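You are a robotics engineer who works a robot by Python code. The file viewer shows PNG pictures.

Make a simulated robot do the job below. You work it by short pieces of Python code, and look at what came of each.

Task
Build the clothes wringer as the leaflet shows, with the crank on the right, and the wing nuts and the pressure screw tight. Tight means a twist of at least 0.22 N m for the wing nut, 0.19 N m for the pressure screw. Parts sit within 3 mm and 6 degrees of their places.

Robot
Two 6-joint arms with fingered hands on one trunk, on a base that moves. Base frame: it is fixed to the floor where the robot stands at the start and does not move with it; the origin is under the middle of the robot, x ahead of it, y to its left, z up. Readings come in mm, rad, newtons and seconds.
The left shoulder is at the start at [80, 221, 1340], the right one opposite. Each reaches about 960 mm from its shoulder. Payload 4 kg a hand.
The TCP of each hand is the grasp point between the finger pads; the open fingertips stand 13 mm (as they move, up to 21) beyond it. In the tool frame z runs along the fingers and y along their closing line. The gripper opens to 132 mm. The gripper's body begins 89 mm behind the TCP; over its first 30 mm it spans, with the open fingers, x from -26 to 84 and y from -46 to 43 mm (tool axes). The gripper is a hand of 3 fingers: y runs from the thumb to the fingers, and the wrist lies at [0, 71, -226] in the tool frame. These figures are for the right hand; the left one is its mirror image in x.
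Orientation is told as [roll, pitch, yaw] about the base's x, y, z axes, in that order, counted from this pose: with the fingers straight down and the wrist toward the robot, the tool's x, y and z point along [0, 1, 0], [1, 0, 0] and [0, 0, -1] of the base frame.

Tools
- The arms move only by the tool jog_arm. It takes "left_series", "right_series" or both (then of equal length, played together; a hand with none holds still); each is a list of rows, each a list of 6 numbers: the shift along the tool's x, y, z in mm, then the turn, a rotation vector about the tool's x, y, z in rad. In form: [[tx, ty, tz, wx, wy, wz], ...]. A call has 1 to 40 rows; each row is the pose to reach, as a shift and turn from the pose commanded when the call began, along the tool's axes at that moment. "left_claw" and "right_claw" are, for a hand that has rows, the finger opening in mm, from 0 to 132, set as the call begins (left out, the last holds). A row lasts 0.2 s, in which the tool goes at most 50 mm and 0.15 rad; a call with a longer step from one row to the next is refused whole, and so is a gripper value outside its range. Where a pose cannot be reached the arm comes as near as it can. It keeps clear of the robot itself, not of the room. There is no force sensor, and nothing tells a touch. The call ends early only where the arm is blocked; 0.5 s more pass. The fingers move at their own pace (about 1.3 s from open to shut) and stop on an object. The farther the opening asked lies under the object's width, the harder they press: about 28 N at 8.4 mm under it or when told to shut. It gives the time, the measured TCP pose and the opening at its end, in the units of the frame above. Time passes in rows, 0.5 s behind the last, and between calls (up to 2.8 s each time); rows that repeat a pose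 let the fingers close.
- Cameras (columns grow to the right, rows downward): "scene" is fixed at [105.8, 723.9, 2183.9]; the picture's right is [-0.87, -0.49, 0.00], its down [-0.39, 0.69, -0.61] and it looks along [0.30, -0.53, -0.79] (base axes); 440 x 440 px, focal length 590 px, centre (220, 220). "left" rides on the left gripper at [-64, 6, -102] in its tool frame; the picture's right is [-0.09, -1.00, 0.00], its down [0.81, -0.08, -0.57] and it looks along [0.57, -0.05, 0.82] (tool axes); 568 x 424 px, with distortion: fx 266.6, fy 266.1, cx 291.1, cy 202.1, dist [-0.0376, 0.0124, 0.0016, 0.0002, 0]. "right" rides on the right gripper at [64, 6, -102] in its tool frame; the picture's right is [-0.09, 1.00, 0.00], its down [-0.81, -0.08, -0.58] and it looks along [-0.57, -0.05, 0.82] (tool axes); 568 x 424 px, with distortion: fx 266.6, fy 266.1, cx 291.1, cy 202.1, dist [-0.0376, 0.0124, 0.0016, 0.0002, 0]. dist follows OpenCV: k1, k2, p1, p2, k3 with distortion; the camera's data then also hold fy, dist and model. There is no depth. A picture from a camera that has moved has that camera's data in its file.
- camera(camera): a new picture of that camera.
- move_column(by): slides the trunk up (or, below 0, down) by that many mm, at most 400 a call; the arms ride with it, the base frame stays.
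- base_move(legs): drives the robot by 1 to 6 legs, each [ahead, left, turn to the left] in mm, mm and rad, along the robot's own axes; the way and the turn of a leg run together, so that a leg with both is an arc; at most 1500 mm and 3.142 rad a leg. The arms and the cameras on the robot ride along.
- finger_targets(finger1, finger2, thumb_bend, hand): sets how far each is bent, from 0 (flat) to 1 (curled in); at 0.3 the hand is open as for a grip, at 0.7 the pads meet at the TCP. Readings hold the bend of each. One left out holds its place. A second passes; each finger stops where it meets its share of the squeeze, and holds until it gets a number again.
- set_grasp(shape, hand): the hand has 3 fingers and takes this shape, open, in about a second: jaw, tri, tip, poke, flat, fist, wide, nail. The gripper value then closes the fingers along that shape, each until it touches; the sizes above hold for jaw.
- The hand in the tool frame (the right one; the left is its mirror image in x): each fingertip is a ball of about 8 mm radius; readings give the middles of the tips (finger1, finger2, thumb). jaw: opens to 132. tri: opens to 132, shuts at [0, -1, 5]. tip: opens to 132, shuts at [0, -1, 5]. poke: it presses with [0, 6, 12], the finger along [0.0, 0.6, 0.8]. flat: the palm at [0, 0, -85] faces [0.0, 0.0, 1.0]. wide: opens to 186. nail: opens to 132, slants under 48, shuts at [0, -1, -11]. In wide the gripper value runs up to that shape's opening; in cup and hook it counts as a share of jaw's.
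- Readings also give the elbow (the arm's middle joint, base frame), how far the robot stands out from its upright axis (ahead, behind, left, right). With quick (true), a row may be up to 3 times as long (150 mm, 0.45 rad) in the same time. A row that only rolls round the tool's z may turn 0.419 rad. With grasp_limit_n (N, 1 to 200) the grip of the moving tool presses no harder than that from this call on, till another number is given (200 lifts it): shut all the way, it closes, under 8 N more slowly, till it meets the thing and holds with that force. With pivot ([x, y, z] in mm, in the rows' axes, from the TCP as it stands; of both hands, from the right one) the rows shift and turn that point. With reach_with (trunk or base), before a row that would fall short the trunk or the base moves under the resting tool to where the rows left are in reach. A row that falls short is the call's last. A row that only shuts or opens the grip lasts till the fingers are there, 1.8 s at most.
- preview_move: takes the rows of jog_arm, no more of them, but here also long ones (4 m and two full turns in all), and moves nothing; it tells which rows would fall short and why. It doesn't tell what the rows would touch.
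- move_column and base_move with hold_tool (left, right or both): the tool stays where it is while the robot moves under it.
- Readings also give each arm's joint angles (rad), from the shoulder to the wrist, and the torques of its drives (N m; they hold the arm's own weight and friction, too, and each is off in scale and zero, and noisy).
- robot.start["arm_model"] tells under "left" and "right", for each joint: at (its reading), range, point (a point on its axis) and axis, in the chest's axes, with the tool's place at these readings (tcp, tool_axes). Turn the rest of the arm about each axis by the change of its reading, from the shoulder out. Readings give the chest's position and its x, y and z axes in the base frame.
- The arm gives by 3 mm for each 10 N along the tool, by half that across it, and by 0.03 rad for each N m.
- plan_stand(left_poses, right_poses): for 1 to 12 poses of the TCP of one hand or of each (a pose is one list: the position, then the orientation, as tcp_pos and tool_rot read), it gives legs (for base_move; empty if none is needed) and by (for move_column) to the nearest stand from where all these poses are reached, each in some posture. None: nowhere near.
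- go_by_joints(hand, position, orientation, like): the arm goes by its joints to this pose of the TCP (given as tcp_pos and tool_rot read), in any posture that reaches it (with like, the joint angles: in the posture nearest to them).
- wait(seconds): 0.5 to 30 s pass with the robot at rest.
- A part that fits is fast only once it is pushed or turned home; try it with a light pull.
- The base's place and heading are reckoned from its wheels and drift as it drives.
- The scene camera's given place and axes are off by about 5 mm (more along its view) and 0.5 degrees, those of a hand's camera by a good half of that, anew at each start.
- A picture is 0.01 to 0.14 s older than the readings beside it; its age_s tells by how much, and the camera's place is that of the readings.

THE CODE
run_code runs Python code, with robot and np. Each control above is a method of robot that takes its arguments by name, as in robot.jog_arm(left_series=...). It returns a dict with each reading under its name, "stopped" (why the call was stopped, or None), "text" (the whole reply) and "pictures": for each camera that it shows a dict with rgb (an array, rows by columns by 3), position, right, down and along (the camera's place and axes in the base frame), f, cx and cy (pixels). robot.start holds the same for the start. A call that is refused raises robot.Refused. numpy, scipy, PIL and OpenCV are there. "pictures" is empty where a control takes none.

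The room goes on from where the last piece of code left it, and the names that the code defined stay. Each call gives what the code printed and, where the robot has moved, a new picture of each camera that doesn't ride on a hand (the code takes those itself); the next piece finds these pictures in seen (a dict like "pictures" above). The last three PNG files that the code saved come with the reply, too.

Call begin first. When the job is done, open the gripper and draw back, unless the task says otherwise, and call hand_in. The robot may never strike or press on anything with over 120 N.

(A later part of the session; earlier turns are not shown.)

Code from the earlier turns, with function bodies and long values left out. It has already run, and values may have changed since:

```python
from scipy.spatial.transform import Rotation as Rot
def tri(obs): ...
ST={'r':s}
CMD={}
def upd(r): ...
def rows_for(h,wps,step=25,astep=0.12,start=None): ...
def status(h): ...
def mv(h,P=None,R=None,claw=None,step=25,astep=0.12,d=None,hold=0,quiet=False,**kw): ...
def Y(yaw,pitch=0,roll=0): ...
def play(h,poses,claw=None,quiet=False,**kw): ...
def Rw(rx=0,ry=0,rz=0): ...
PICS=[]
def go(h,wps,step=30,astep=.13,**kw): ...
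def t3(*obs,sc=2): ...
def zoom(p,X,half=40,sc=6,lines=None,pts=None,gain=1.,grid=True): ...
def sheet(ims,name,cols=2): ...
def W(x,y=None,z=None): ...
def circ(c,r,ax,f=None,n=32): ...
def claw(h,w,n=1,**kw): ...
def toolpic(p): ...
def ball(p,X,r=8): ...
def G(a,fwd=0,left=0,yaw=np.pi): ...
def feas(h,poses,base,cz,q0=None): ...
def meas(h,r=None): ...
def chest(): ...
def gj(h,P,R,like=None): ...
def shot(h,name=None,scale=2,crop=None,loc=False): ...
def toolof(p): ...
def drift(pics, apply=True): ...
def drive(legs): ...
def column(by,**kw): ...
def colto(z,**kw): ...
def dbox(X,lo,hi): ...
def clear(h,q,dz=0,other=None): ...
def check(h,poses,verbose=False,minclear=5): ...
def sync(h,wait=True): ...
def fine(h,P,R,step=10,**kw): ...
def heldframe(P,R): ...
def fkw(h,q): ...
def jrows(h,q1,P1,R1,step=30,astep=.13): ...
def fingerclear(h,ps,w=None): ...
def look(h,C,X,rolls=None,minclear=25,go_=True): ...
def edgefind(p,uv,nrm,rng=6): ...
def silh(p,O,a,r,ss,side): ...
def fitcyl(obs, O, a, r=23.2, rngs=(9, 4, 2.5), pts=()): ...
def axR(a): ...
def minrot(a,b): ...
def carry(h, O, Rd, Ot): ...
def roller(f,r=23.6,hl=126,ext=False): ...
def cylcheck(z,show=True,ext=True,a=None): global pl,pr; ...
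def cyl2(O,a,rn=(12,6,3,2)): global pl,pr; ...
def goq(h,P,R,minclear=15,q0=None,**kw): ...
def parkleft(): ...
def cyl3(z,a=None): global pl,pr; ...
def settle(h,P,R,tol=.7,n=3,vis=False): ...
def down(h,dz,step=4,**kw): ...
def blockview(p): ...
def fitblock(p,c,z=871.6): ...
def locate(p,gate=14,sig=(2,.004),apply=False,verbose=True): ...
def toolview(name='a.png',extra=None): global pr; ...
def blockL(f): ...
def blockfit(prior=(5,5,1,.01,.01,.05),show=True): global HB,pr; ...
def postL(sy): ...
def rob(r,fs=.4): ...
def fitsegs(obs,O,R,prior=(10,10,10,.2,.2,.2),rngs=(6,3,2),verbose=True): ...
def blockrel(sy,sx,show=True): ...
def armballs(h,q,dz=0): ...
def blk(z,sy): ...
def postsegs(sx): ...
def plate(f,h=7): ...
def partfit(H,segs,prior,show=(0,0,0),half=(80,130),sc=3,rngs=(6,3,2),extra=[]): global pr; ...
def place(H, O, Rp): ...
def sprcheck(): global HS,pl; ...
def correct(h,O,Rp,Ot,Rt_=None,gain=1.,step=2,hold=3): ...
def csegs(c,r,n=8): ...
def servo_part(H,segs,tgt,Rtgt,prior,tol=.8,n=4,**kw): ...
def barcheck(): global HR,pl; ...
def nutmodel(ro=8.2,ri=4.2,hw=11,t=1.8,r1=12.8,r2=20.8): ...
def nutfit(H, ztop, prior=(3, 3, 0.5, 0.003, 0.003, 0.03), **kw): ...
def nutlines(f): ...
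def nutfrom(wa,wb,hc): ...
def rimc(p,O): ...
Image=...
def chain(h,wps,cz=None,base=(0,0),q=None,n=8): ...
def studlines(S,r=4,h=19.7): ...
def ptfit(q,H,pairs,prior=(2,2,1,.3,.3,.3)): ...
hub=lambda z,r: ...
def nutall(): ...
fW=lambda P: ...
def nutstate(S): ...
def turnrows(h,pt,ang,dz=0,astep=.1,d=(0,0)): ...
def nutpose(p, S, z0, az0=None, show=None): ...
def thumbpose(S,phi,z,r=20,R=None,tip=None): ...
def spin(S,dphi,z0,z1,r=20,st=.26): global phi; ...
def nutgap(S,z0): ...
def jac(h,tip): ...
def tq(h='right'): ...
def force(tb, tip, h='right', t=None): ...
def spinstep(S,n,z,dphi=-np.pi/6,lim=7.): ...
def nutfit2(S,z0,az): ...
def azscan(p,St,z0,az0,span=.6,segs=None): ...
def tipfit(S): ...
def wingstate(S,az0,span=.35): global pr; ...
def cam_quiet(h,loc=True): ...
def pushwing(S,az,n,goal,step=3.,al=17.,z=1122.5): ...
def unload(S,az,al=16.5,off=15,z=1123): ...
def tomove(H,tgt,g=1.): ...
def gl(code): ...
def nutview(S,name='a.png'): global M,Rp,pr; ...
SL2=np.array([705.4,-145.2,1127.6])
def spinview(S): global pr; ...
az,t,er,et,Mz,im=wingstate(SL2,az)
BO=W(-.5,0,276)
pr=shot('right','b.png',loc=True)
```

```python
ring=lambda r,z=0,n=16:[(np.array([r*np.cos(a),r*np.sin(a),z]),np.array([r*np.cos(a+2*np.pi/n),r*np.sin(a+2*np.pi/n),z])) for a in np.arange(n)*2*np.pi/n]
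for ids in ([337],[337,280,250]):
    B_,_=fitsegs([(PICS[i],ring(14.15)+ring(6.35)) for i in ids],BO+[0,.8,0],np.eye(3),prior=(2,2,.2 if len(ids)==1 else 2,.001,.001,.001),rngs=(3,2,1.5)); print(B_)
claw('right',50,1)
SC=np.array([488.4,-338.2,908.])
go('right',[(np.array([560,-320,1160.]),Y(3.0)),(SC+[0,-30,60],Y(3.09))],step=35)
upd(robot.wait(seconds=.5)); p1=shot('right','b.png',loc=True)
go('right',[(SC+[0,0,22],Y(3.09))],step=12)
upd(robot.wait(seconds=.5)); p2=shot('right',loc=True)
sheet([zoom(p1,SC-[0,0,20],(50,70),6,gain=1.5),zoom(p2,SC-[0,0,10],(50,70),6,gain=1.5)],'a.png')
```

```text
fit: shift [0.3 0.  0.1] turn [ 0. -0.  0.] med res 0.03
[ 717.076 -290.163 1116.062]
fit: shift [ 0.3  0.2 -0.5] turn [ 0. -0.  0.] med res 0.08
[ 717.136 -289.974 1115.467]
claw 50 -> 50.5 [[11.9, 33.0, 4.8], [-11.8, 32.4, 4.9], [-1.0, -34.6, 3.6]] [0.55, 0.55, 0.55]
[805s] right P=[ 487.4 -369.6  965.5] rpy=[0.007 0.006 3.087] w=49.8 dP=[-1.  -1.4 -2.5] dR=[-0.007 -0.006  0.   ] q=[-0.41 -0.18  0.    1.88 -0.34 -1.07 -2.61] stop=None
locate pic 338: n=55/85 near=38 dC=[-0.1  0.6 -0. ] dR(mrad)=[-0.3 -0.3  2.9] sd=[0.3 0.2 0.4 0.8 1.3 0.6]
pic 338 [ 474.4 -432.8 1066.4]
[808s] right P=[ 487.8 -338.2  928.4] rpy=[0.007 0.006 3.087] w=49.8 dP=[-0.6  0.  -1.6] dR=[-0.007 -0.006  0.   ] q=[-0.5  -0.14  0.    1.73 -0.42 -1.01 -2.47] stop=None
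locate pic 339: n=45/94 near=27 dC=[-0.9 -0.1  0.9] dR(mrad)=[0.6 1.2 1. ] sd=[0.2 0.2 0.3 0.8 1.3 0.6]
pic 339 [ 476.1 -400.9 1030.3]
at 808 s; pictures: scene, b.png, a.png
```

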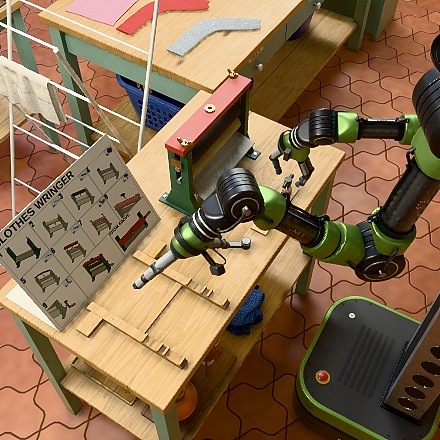

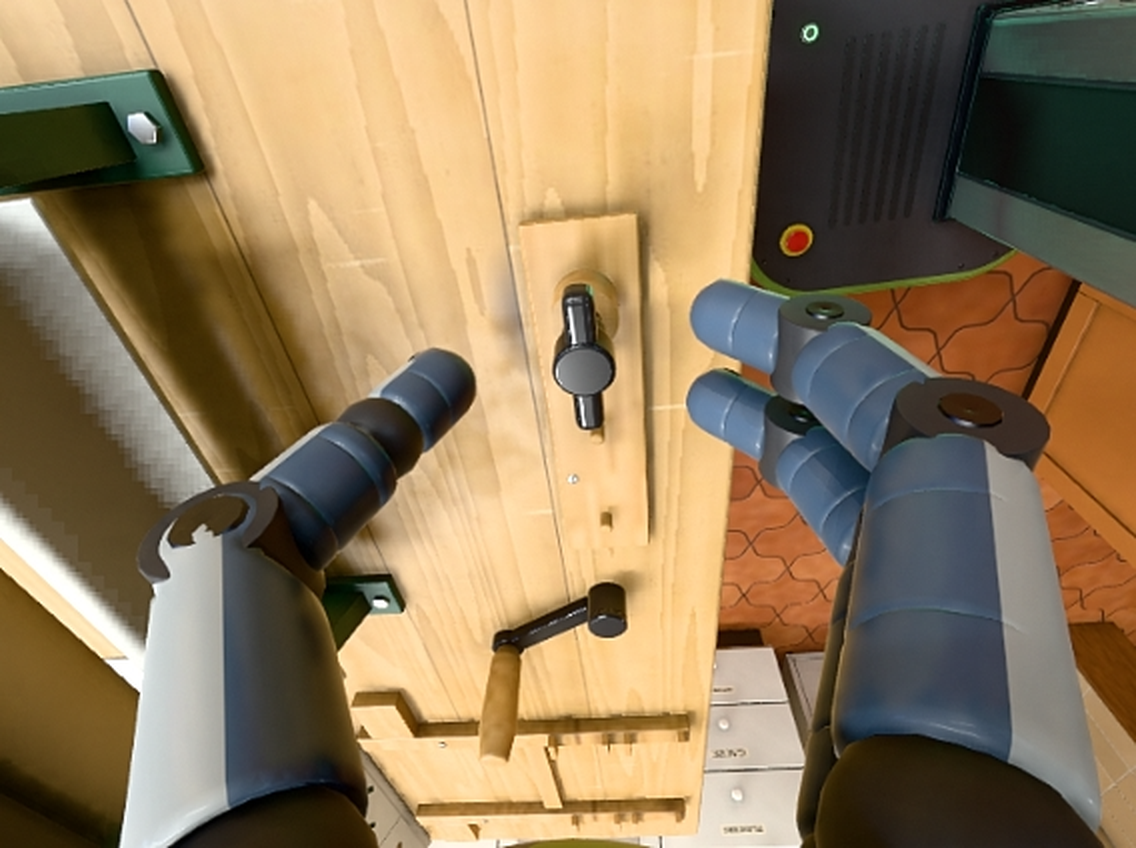

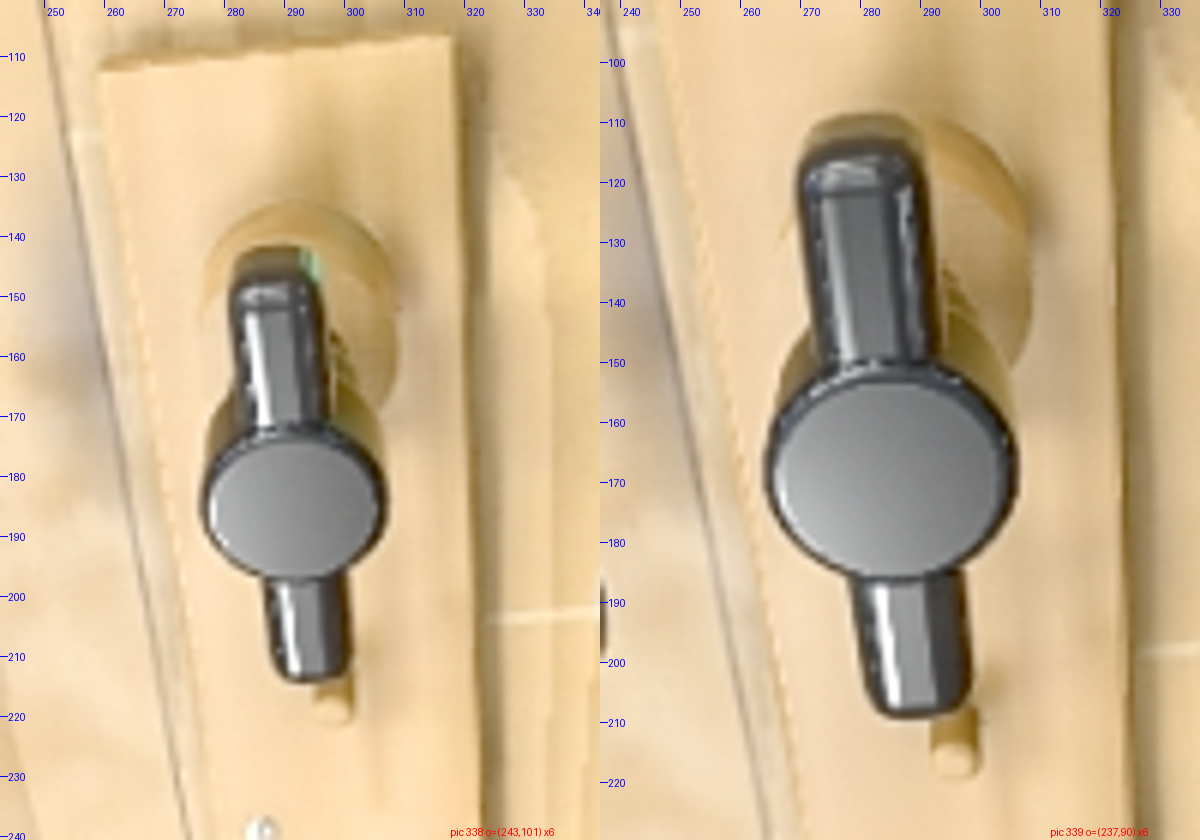

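```python
BO=np.array([717.1,-290.1,1115.8])
for r_ in (10.3,11):
    C_,_=fitsegs([(p1,ring(r_)[9:16]+ring(r_)[0:8]),(p2,ring(r_)[9:16]+ring(r_)[0:8])],SC,np.eye(3),prior=(3,3,4,.001,.001,.001),rngs=(4,2,1.5)); print(r_,C_)
print(t3((338,291.7,185),(339,285.3,169.5)) if False else '')
X=tri([(p1,291.7,185.0),(p2,285.3,169.5)]) if False else None
def scrlines(O,R,L=60):
    ls=[hub(0,10.2),hub(-1,11),hub(-16,11),hub(-24,9),hub(-L,5),np.array([[5.5,28.5,-3],[5.5,-28.5,-3],[-5.5,-28.5,-3],[-5.5,28.5,-3],[5.5,28.5,-3]]),np.array([[5.5,28.5,-13],[5.5,-28.5,-13],[-5.5,-28.5,-13],[-5.5,28.5,-13],[5.5,28.5,-13]])]
    return [O+l@R.T for l in ls]
ls=scrlines(C_,Rw(0,0,-.05))
sheet([zoom(i,C_-[0,0,25],(45,62),5,gain=1.6,lines=ls) for i in (339,281,205)]+[zoom(i,C_-[0,0,25],(22,31),10,gain=1.6,lines=ls) for i in (218,250,280)],'a.png',3)
```

```text
fit: shift [ 0.1 -1.7  3.4] turn [ 0. -0.  0.] med res 0.36
10.3 [ 488.534 -339.934  911.413]
fit: shift [ 0.9  1.6 -3.2] turn [-0.  0.  0.] med res 0.33
11 [ 489.296 -336.622  904.787]

at 808 s; pictures: a.png
```

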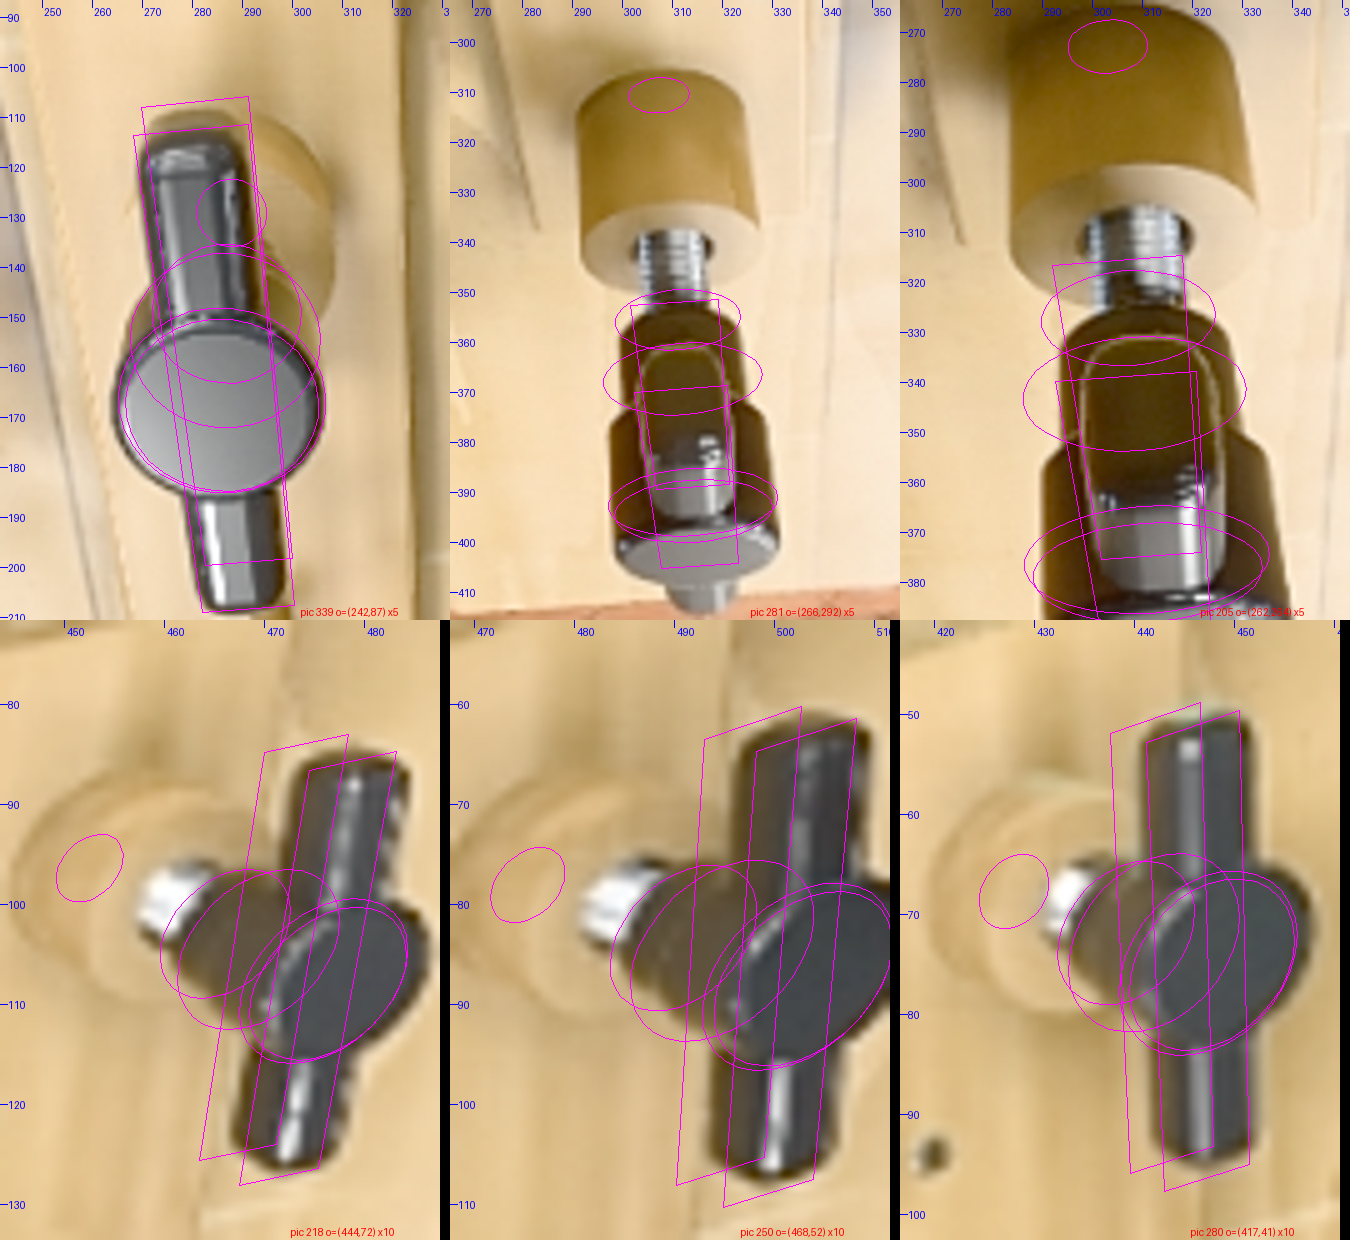

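```python
X,res=tri([(PICS[i],u,v) for i,u,v in [(339,285.3,169.7),(338,291.7,185),(281,313,402.5),(218,478,107.5),(250,505,87.5),(280,450,75)]]); print(X,res)
SC=X
def scrlines(O,R,L=60):
    ls=[hub(0,10),hub(-1,10.8),hub(-13,10.8),hub(-26,8.5),hub(-37,5),hub(-37,13),np.array([[5.3,28,-1.5],[5.3,-28,-1.5],[-5.3,-28,-1.5],[-5.3,28,-1.5],[5.3,28,-1.5]]),np.array([[5.3,28,-12],[5.3,-28,-12],[-5.3,-28,-12],[-5.3,28,-12],[5.3,28,-12]])]
    return [O+l@R.T for l in ls]
ls=scrlines(SC,Rw(0,0,-.05))
sheet([zoom(i,SC-[0,0,22],(45,62),5,gain=1.6,lines=ls) for i in (339,281,200)]+[zoom(i,SC-[0,0,15],(22,31),10,gain=1.6,lines=ls) for i in (218,250,280)],'a.png',3)
```

```text
[ 488.927 -337.91   908.692] [array([ 0.9, -0.1]), array([0.6, 0.7]), array([ 1.5, -0.6]), array([0.5, 0.4]), array([ 0.2, -0.4]), array([-0.6, -0.4])]
at 808 s; pictures: a.png
```

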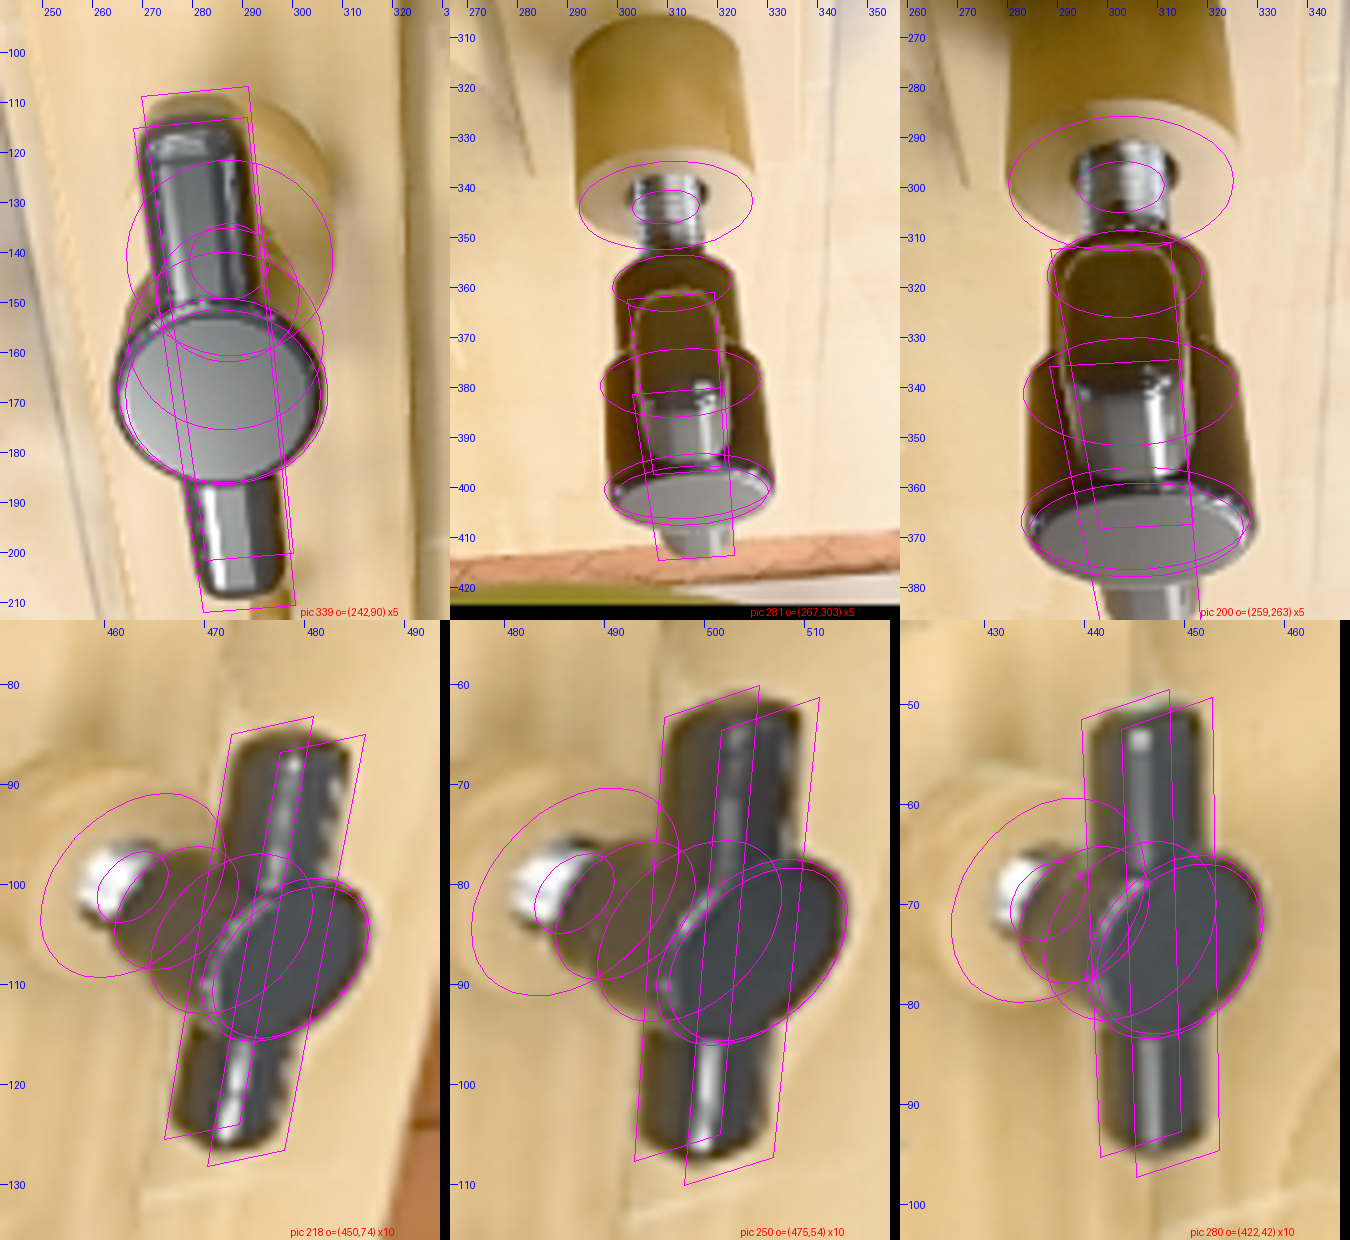

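```python
SCR=ring(10.0)+[(np.array([x,s*12.5,-4.5]),np.array([x,s*26,-4.5])) for x in(-5.4,5.4) for s in(-1,1)]
kwS=dict(show=(0,0,-8),half=(65,75),sc=4,rngs=(3,2,1.5))
Pt,Rt=toolof(p2); HSC=(Rt.T@(SC-Pt),Rt.T@Rw(0,0,-.05)); print(HSC[0])
extraS=[hub(-1,10.8),hub(-13,10.8),hub(-26,8.6)]
HSC=partfit(HSC,SCR,(2,2,.3,.003,.003,.05),**kwS)
claw('right',36,1)
tg=np.array([0,2.3,-2.5]); d=tomove(HSC,tg); print(d)
rv=Rot.from_matrix(HSC[1]@np.array([[0,1,0],[1,0,0],[0,0,-1.]]).T).as_rotvec(); print(rv)
Rz_=Rot.from_rotvec([0,0,rv[2]]).as_matrix(); P,R=CMD['right']
ps=rows_for('right',[(P+d+[0,0,8],R@Rz_),(P+d,R@Rz_)],3.5,.02); play('right',ps+[ps[-1]]*3)
HSC=partfit((tg,Rz_.T@HSC[1]),SCR,(2,2,.5,.003,.003,.05),**kwS); print(ST['r']['right_fingertips'], toolof(pr)[0])
```

```text
[ 1.032 -1.696 19.822]
pic 340 [ 477.1 -400.8 1029.3]
fit: shift [ 0.6  0.  -0.1] turn [-0.     0.    -0.005] med res 0.18
in tool [ 1.  -2.3 19.9] axes x,y [ 0.002 -1.     0.005] [-1.    -0.002 -0.003]
claw 36 -> 36.2 [[12.1, 26.2, 4.4], [-11.4, 26.3, 4.9], [0.2, -27.1, 4.2]] [0.59, 0.59, 0.59]
[  4.527  -1.228 -22.422]
[ 0.005 -0.008 -3.139]
STOPPED: None ['right hand out of reach, approached as far as the arm can: row 22 (row 22: joint 6 at its end (1 is at the shoulder); short by 3.0 mm and 0.07 rad)']
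[814s] right P=[ 488.3 -335.4  928.7] rpy=[ 0.007  0.004 -2.819] w=37.0 dP=[0. 0. 0.] dR=[0. 0. 0.] q=[-0.43 -0.16  0.    1.75 -0.09 -0.89 -3.01] stop=None
pic 341 [ 499.9 -398.5 1029.6]
fit: shift [ 0.1  0.5 -0. ] turn [ 0.    -0.    -0.004] med res 0.26
in tool [ 0.5  2.4 -2.5] axes x,y [-0.004  1.     0.005] [ 1.     0.004 -0.004]
[[12.1, 26.2, 4.4], [-11.4, 26.3, 4.9], [0.2, -27.1, 4.2]] [ 486.413 -335.054  927.645]
at 814 s; pictures: scene, a.png
```

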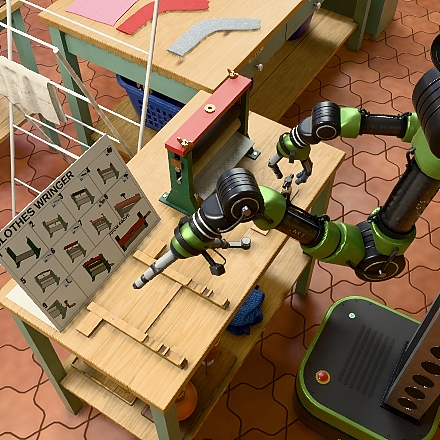

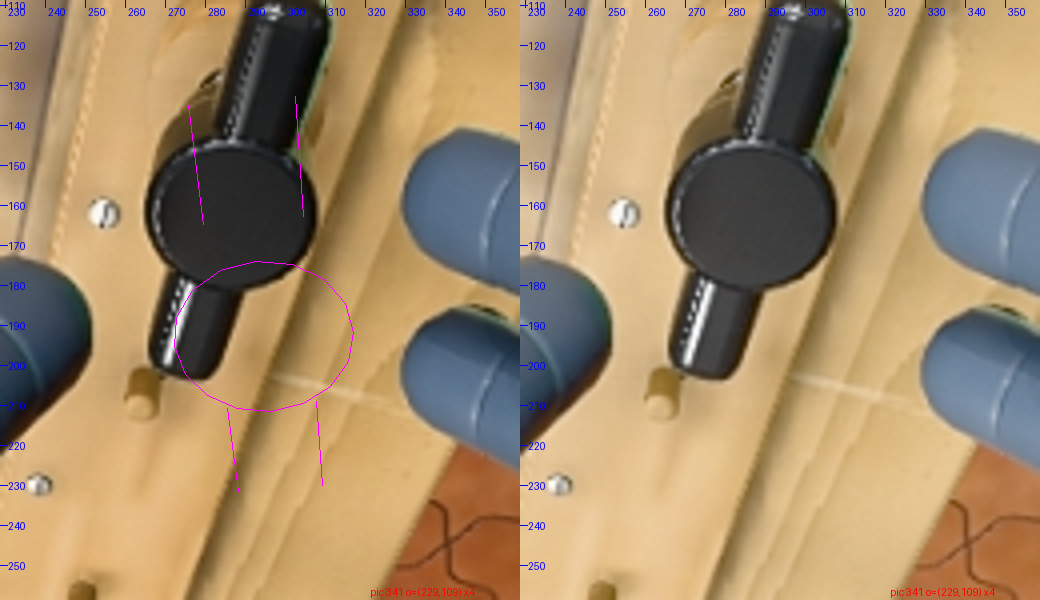

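```python
go('right',[(SC+[2.3,0,20],Y(3.09))],astep=.08); upd(robot.wait(seconds=.6))
p2=cam_quiet('right'); Pt,Rt=toolof(p2); HSC=(Rt.T@(SC-Pt),Rt.T@Rw(0,0,-.05)); print(HSC[0])
HSC=partfit(HSC,SCR,(2,2,.3,.003,.003,.05),**kwS)
d=tomove(HSC,tg); print(d); assert np.abs(d[:2]).max()<5
go('right',[(CMD['right'][0]+d+[0,0,8],None),(CMD['right'][0]+d,None)],step=3.5); upd(robot.wait(seconds=.6))
HSC=partfit((tg,HSC[1]),SCR,(2,2,.5,.003,.003,.05),**kwS); print(ST['r']['right_fingertips'], toolof(pr)[0])
```

```text
[816s] right P=[ 491.1 -338.5  929. ] rpy=[ 0.005 -0.001  3.089] w=37.0 dP=[-0.2 -0.6  0.3] dR=[-0.005  0.001  0.002] q=[-0.49 -0.13  0.    1.72 -0.41 -1.01 -2.48] stop=None
[ 1.449  0.327 19.452]
pic 343 [ 479.9 -401.5 1029.7]
fit: shift [ 0.7  1.  -0. ] turn [ 0.     0.    -0.005] med res 0.14
in tool [ 0.5 -0.4 19.5] axes x,y [ 0.005 -1.    -0.004] [-1.    -0.005 -0.005]
[  2.661  -0.611 -21.95 ]
[818s] right P=[ 492.1 -339.5  904.7] rpy=[ 0.007 -0.002  3.089] w=37.0 dP=[-1.8 -0.9 -2. ] dR=[-0.007  0.002  0.002] q=[-0.49 -0.12  0.    1.65 -0.42 -0.95 -2.46] stop=None
pic 344 [ 481.  -402.  1006.4]
fit: shift [0.6 0.7 0.1] turn [-0.     0.     0.001] med res 0.18
in tool [-0.7  1.7 -2.6] axes x,y [ 0.003 -1.    -0.004] [-1.    -0.003 -0.005]
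[[12.1, 26.2, 4.4], [-11.4, 26.3, 4.9], [0.2, -27.1, 4.2]] [ 491.272 -337.892  904.463]
at 819 s; pictures: scene, a.png
```

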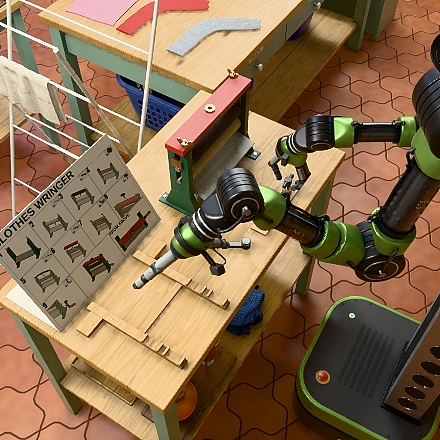

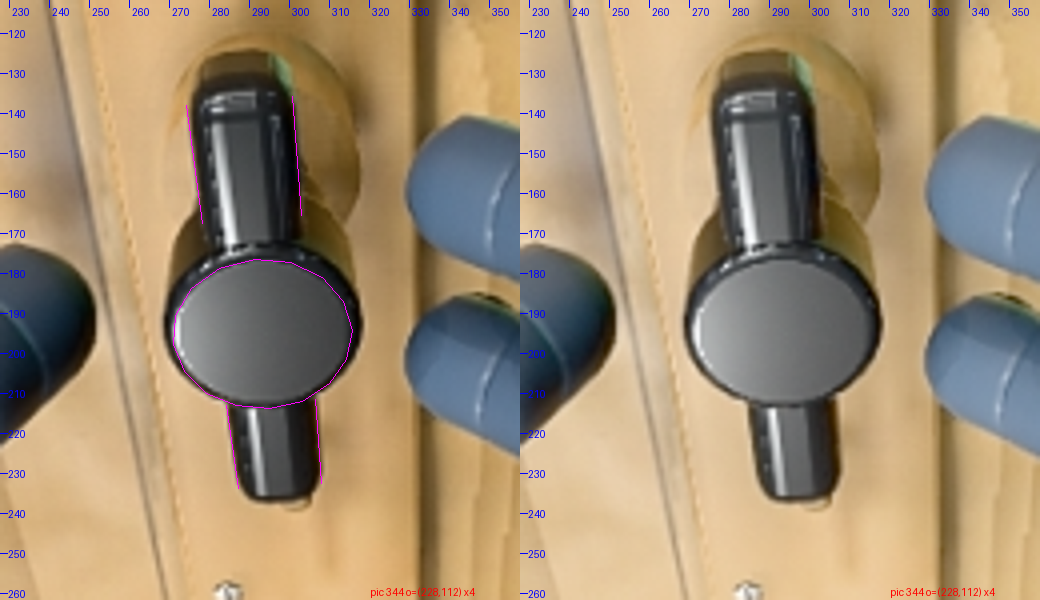

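```python
mv('right',d=[.5,0,.8],step=1,hold=1)
claw('right',0,2,grasp_limit_n=5)
HSC=partfit((np.array([0,2,-3.5]),HSC[1]),SCR,(2,2,.5,.02,.02,.05),**kwS); Image.open('a.png').save('b.png')
claw('right',0,2,grasp_limit_n=10); status('right'); print(tq())
HSC=partfit(HSC,SCR,(2,2,.5,.02,.02,.05),**kwS)
```

```text
[819s] right P=[ 492.3 -339.5  905.1] rpy=[ 0.004 -0.001  3.087] w=37.0 dP=[-2.1 -0.9 -2.4] dR=[-0.004  0.001  0.   ] q=[-0.49 -0.12  0.    1.65 -0.42 -0.95 -2.46] stop=None
claw 0 -> 16.3 [[11.7, 15.2, 5.0], [-12.2, 14.7, 4.6], [0.1, -17.4, 4.2]] [0.66, 0.67, 0.64]
pic 345 [ 481.1 -402.  1006.7]
fit: shift [ 1.  0. -0.] turn [-0.001  0.011 -0.009] med res 0.08
in tool [-0.   1.  -3.5] axes x,y [ 0.012 -1.     0.007] [-1.    -0.012 -0.004]
claw 0 -> 15.0 [[12.8, 15.0, 4.9], [-11.6, 12.6, 5.5], [0.1, -15.8, 3.1]] [0.66, 0.67, 0.65]
[822s] right P=[ 492.3 -339.4  905. ] rpy=[ 0.004 -0.001  3.087] w=15.0 dP=[-2.1 -0.8 -2.5] dR=[-0.004  0.001  0.   ] q=[-0.49 -0.12  0.    1.65 -0.42 -0.95 -2.46] stop=None
[-0.44  7.29  0.66  7.83 -0.2   0.55 -0.06]
pic 346 [ 481.1 -401.9 1006.6]
fit: shift [-0.3  0.  -0. ] turn [ 0.    -0.001 -0.014] med res 0.23
in tool [-0.1  1.3 -3.5] axes x,y [ 0.026 -1.     0.005] [-1.    -0.026 -0.005]
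at 822 s; pictures: scene, b.png, a.png
```

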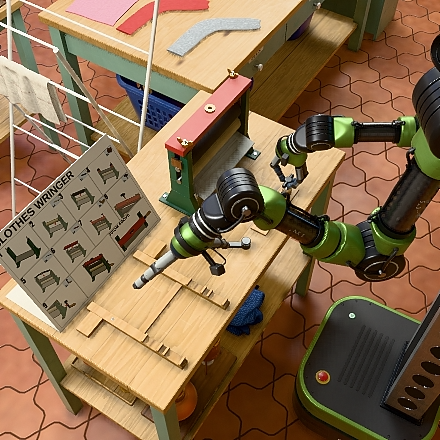

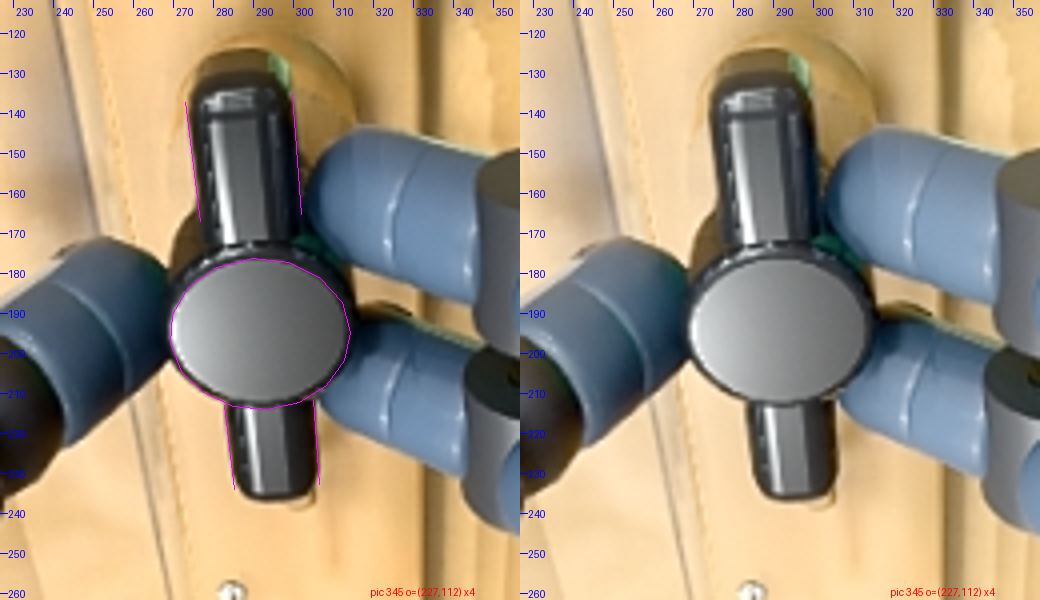

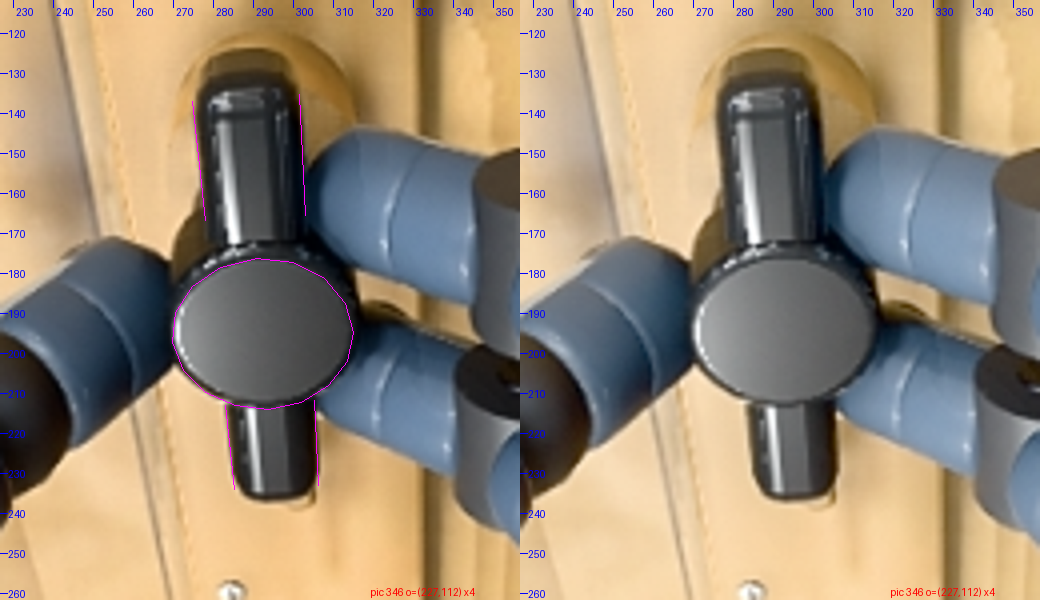

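```python
t0=tq()
mv('right',d=[0,0,12],step=2.5,hold=0); print(tq()-t0)
HSC=partfit(HSC,SCR,(2,2,.5,.03,.03,.05),**kwS); Image.open('a.png').save('b.png')
assert abs(HSC[0][2]+3.5)<1.5 and abs(HSC[0][0])<1.5
mv('right',d=[0,0,14],step=3,hold=0); print(tq()-t0)
mv('right',d=[0,0,24],step=6,hold=0); print(tq()-t0)
HSC=partfit(HSC,SCR,(2,2,.5,.03,.03,.05),**kwS)
```

```text
[824s] right P=[ 494.2 -339.1  919.4] rpy=[ 0.004 -0.001  3.087] w=15.0 dP=[-0.2 -0.5 -0.1] dR=[-0.004  0.001  0.   ] q=[-0.48 -0.12  0.    1.69 -0.41 -0.99 -2.48] stop=None
[-0.33  0.3   0.02  0.3  -0.15  0.09  0.05]
pic 347 [ 482.8 -402.6 1020.4]
fit: shift [ 0.4 -0.1 -0.1] turn [ 0.009  0.015 -0.002] med res 0.3
in tool [ 0.   0.9 -3.3] axes x,y [ 0.028 -0.999  0.02 ] [-1.    -0.028 -0.014]
[825s] right P=[ 493.7 -337.   933.5] rpy=[ 0.004 -0.001  3.087] w=15.0 dP=[-0.7  1.6 -0. ] dR=[-0.004  0.001  0.   ] q=[-0.49 -0.13  0.    1.74 -0.4  -1.02 -2.5 ] stop=None
[-0.22 -0.28  0.24  0.25  0.06 -0.07 -0.02]
[826s] right P=[ 496.3 -339.5  957.1] rpy=[ 0.004 -0.001  3.087] w=15.0 dP=[ 1.9 -1.  -0.4] dR=[-0.004  0.001  0.   ] q=[-0.48 -0.12  0.    1.8  -0.38 -1.09 -2.53] stop=None
[-0.15  0.44  0.04 -0.17  0.02 -0.05  0.08]
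pic 348 [ 485.9 -402.1 1058.2]
fit: shift [-0.1  0.1  0. ] turn [ 0.005 -0.003 -0.002] med res 0.2
in tool [-0.   1.  -3.3] axes x,y [ 0.03  -0.999  0.017] [-0.999 -0.03  -0.019]
at 826 s; pictures: scene, b.png, a.png
```

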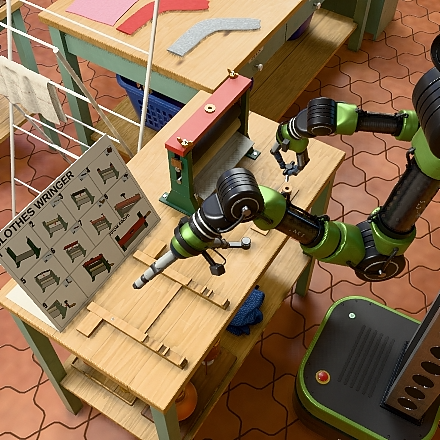

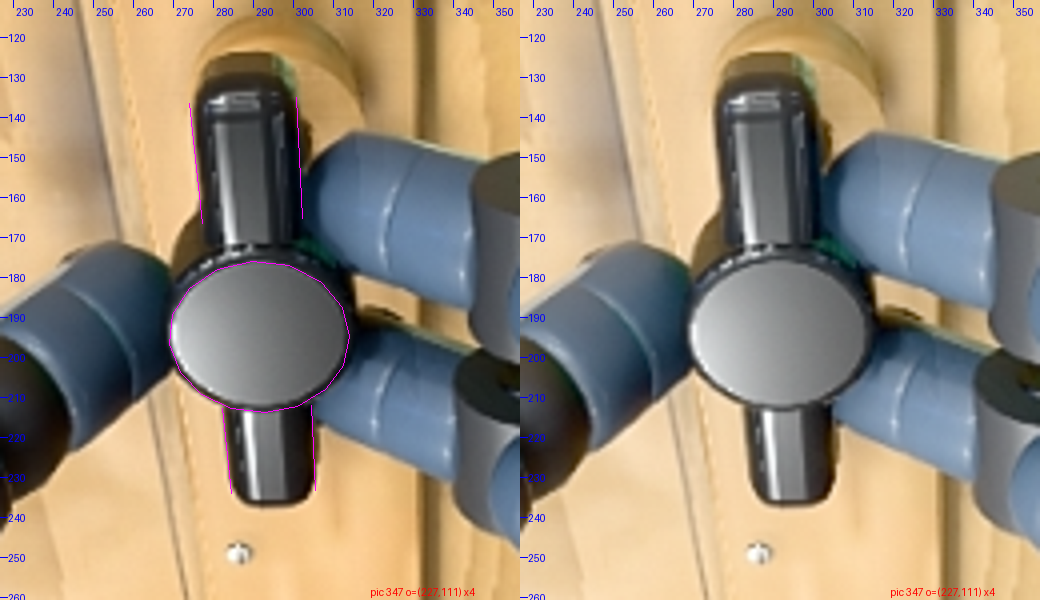

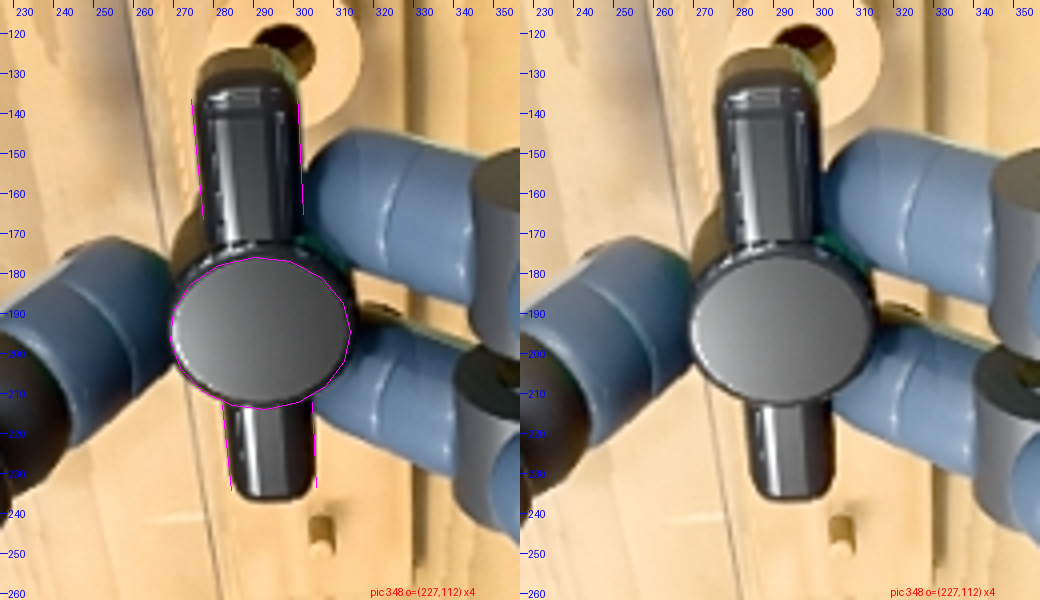

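```python
Rb=Y(3.15)
go('right',[(np.array([520,-330,1100.]),Y(3.09)),(np.array([600,-310,1205.]),Y(3.1)),(BO+[1,0,88],Rb)],step=25)
look('left',[530,-170,1140],BO+[0,0,12],minclear=30)
pl=shot('left','b.png'); pr=shot('right',loc=True)
HSC=partfit(HSC,SCR,(2,2,.5,.03,.03,.05),**kwS); locate(pr,apply=True)
Pt,Rt=toolof(pr); O=Pt+Rt@HSC[0]; Rp=Rt@HSC[1]; print(O,Rp[:,2])
bl=[circ(BO,14.15,2,f=fW),circ(BO-[0,0,8],14.15,2,f=fW)]
sheet([zoom(pl,BO+[0,0,35],(75,50),8,gain=1.5,lines=bl+[O+l@Rp.T for l in (hub(-13,10.8),hub(-26,8.6),hub(-61,5))])],'a.png',1)
```

```text
[830s] right P=[ 720.4 -286.4 1203.2] rpy=[ 0.005 -0.001 -3.13 ] w=15.0 dP=[ 2.3  3.7 -0.6] dR=[-0.005  0.001  0.006] q=[-0.37  0.62  0.    1.52 -0.23 -1.48 -2.84] stop=None
IK fail at 6 of 19 [ 549.   38. 1162.] [ 0.45  0.21  0.    1.97  0.13 -2.01 -1.92] 0.032
look roll 0.79 [ 633. -239. 1136.] (26, 'sideL')
[836s] left P=[ 634.6 -240.7 1137.9] rpy=[-2.162 -0.856  1.016] w=183.4 dP=[ 1.2 -1.9  1.4] dR=[-0.003 -0.004 -0.003] q=[ 0.06  0.13  0.    1.3   1.38 -1.45 -1.1 ] stop=None
pic 349 [ 532.5 -171.2 1140.7]
locate pic 350: n=111/143 near=87 dC=[-1.2  0.5  0. ] dR(mrad)=[ 1.9  0.4 -0.8] sd=[0.4 0.4 0.3 0.7 0.7 0.5]
pic 350 [ 712.1 -352.4 1304. ]
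pic 351 [ 713.3 -352.9 1303.9]
fit: shift [ 0.1  0.  -0.6] turn [-0.058  0.008 -0.006] med res 0.31
in tool [-0.1  1.  -2.7] axes x,y [ 0.036 -0.999  0.024] [-0.999 -0.035  0.039]
locate pic 351: n=112/147 near=86 dC=[-0.9  0.8  0.1] dR(mrad)=[ 1.6  0.7 -0.6] sd=[0.4 0.3 0.3 0.7 0.6 0.5]
[ 717.681 -286.833 1205.266] [0.025 0.039 0.999]
at 836 s; pictures: scene, b.png, a.png
```

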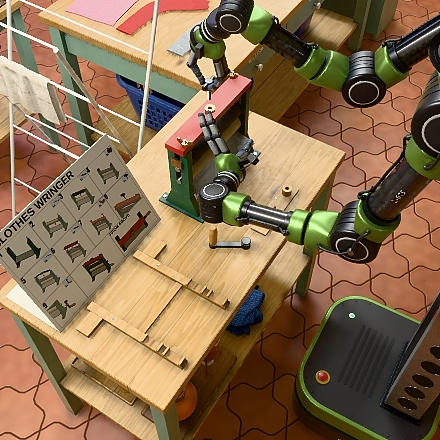

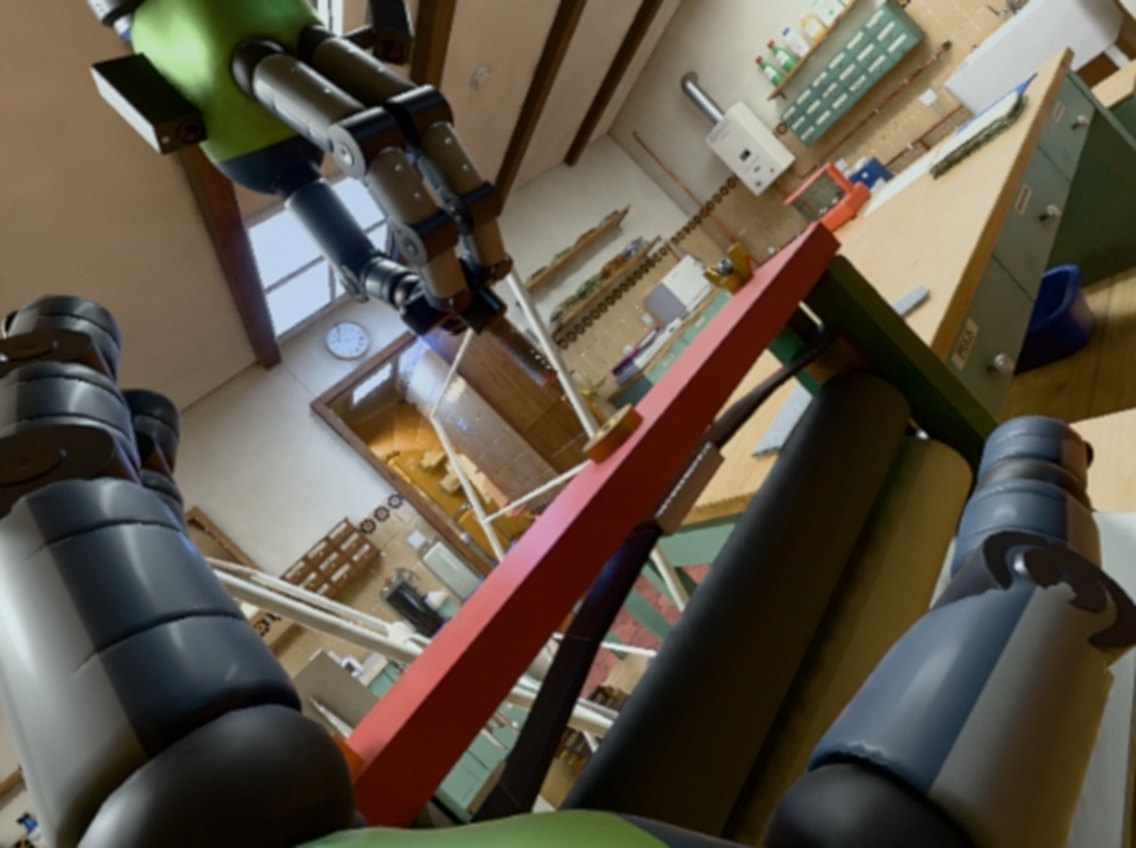

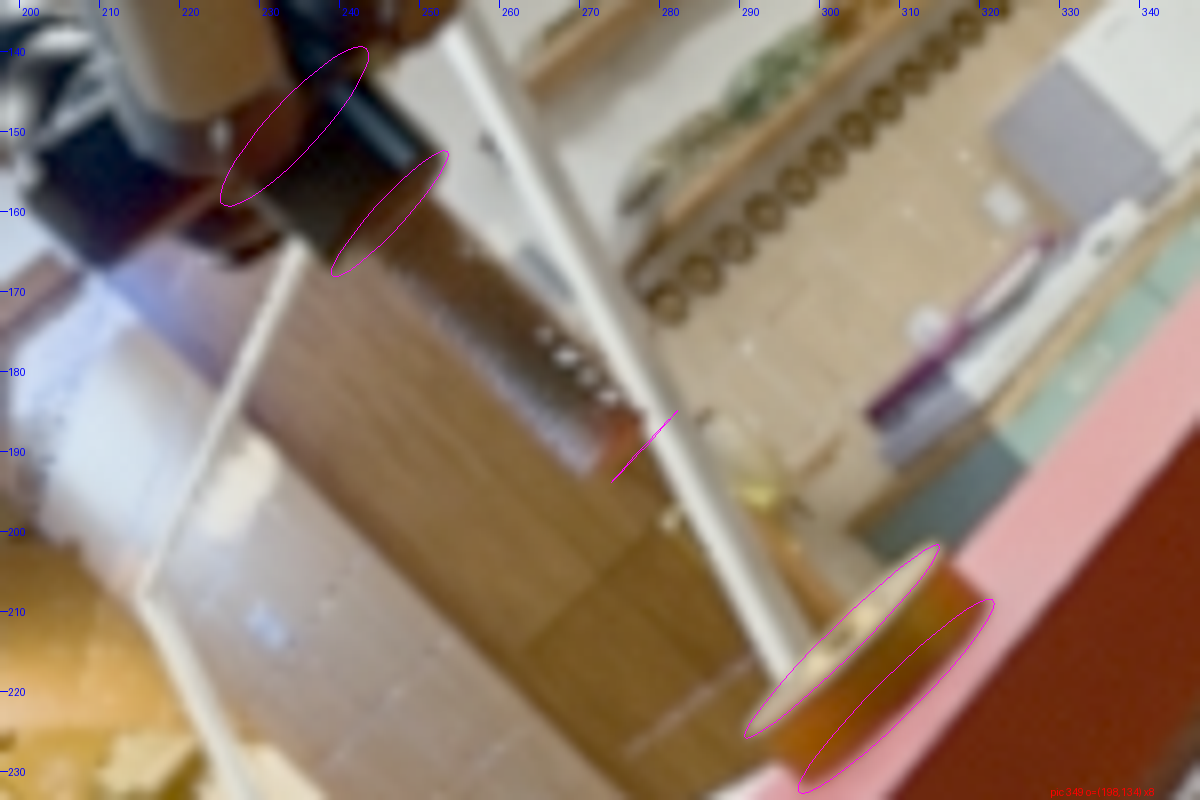

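```python
obsS=[(pl,pr)]
P,R=CMD['right']
go('right',[(P+[0,0,-14],Y(2.55)),(P+[0,0,-14],Y(1.95))],astep=.1); upd(robot.wait(seconds=.6))
pl2=shot('left'); pr2=shot('right',loc=True)
go('right',[(P+[0,0,-14],Y(2.55)),(P+[0,0,-14],Rb)],astep=.1); upd(robot.wait(seconds=.6))
pl=shot('left'); pr=shot('right',loc=True)
def scrov(pl_,pr_,H):
    Pt,Rt=toolof(pr_); O=Pt+Rt@H[0]; Rp=Rt@H[1]
    v=O-pl_['position']; n=np.cross(v,Rp[:,2]); n/=np.linalg.norm(n)
    L=[np.array([O-27*Rp[:,2]+s*5*n,O-58.5*Rp[:,2]+s*5*n]) for s in(-1,1)]+[O+l@Rp.T for l in (hub(-26,8.6),hub(-60,3.7))]
    return zoom(pl_,O-45*Rp[:,2],(36,36),9,gain=1.5,lines=L+bl)
H0=(np.array([0,1.,-3.3]),np.array([[0.03,-1,0],[-1,-.03,0],[0,0,-1.]]))
sheet([scrov(pl2,pr2,H0),scrov(pl,pr,H0),zoom(348,(292,185),(54,72),4),zoom(pr,(292,185),(54,72),4)],'a.png',2)
```

```text
[839s] right P=[ 719.7 -285.1 1187.9] rpy=[0.004 0.003 1.954] w=15.1 dP=[ 1.6  5.  -1.9] dR=[-0.004  0.003  0.007] q=[-0.45  0.78  0.    1.17 -0.75 -1.9  -1.78] stop=None
pic 352 [ 532.4 -170.8 1140.6]
locate pic 353: n=19/32 near=7 dC=[-0.1  0.4 -0.2] dR(mrad)=[1.2 1.3 2.1] sd=[0.7 1.1 1.1 2.2 1.  1.2]
pic 353 [ 655.6 -304.2 1289.8]
[843s] right P=[ 717.5 -288.4 1188.3] rpy=[ 0.003 -0.003 -3.134] w=15.5 dP=[-0.6  1.7 -1.5] dR=[-0.003  0.003  0.002] q=[-0.37  0.6   0.    1.51 -0.23 -1.45 -2.83] stop=None
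pic 354 [ 532.4 -171.1 1140.7]
locate pic 355: n=101/136 near=82 dC=[-1.  -0.2 -0.6] dR(mrad)=[ 0.8 -0.6  1. ] sd=[0.4 0.4 0.4 0.8 0.7 0.5]
pic 355 [ 711.1 -351.2 1289.9]
at 843 s; pictures: scene, a.png
```

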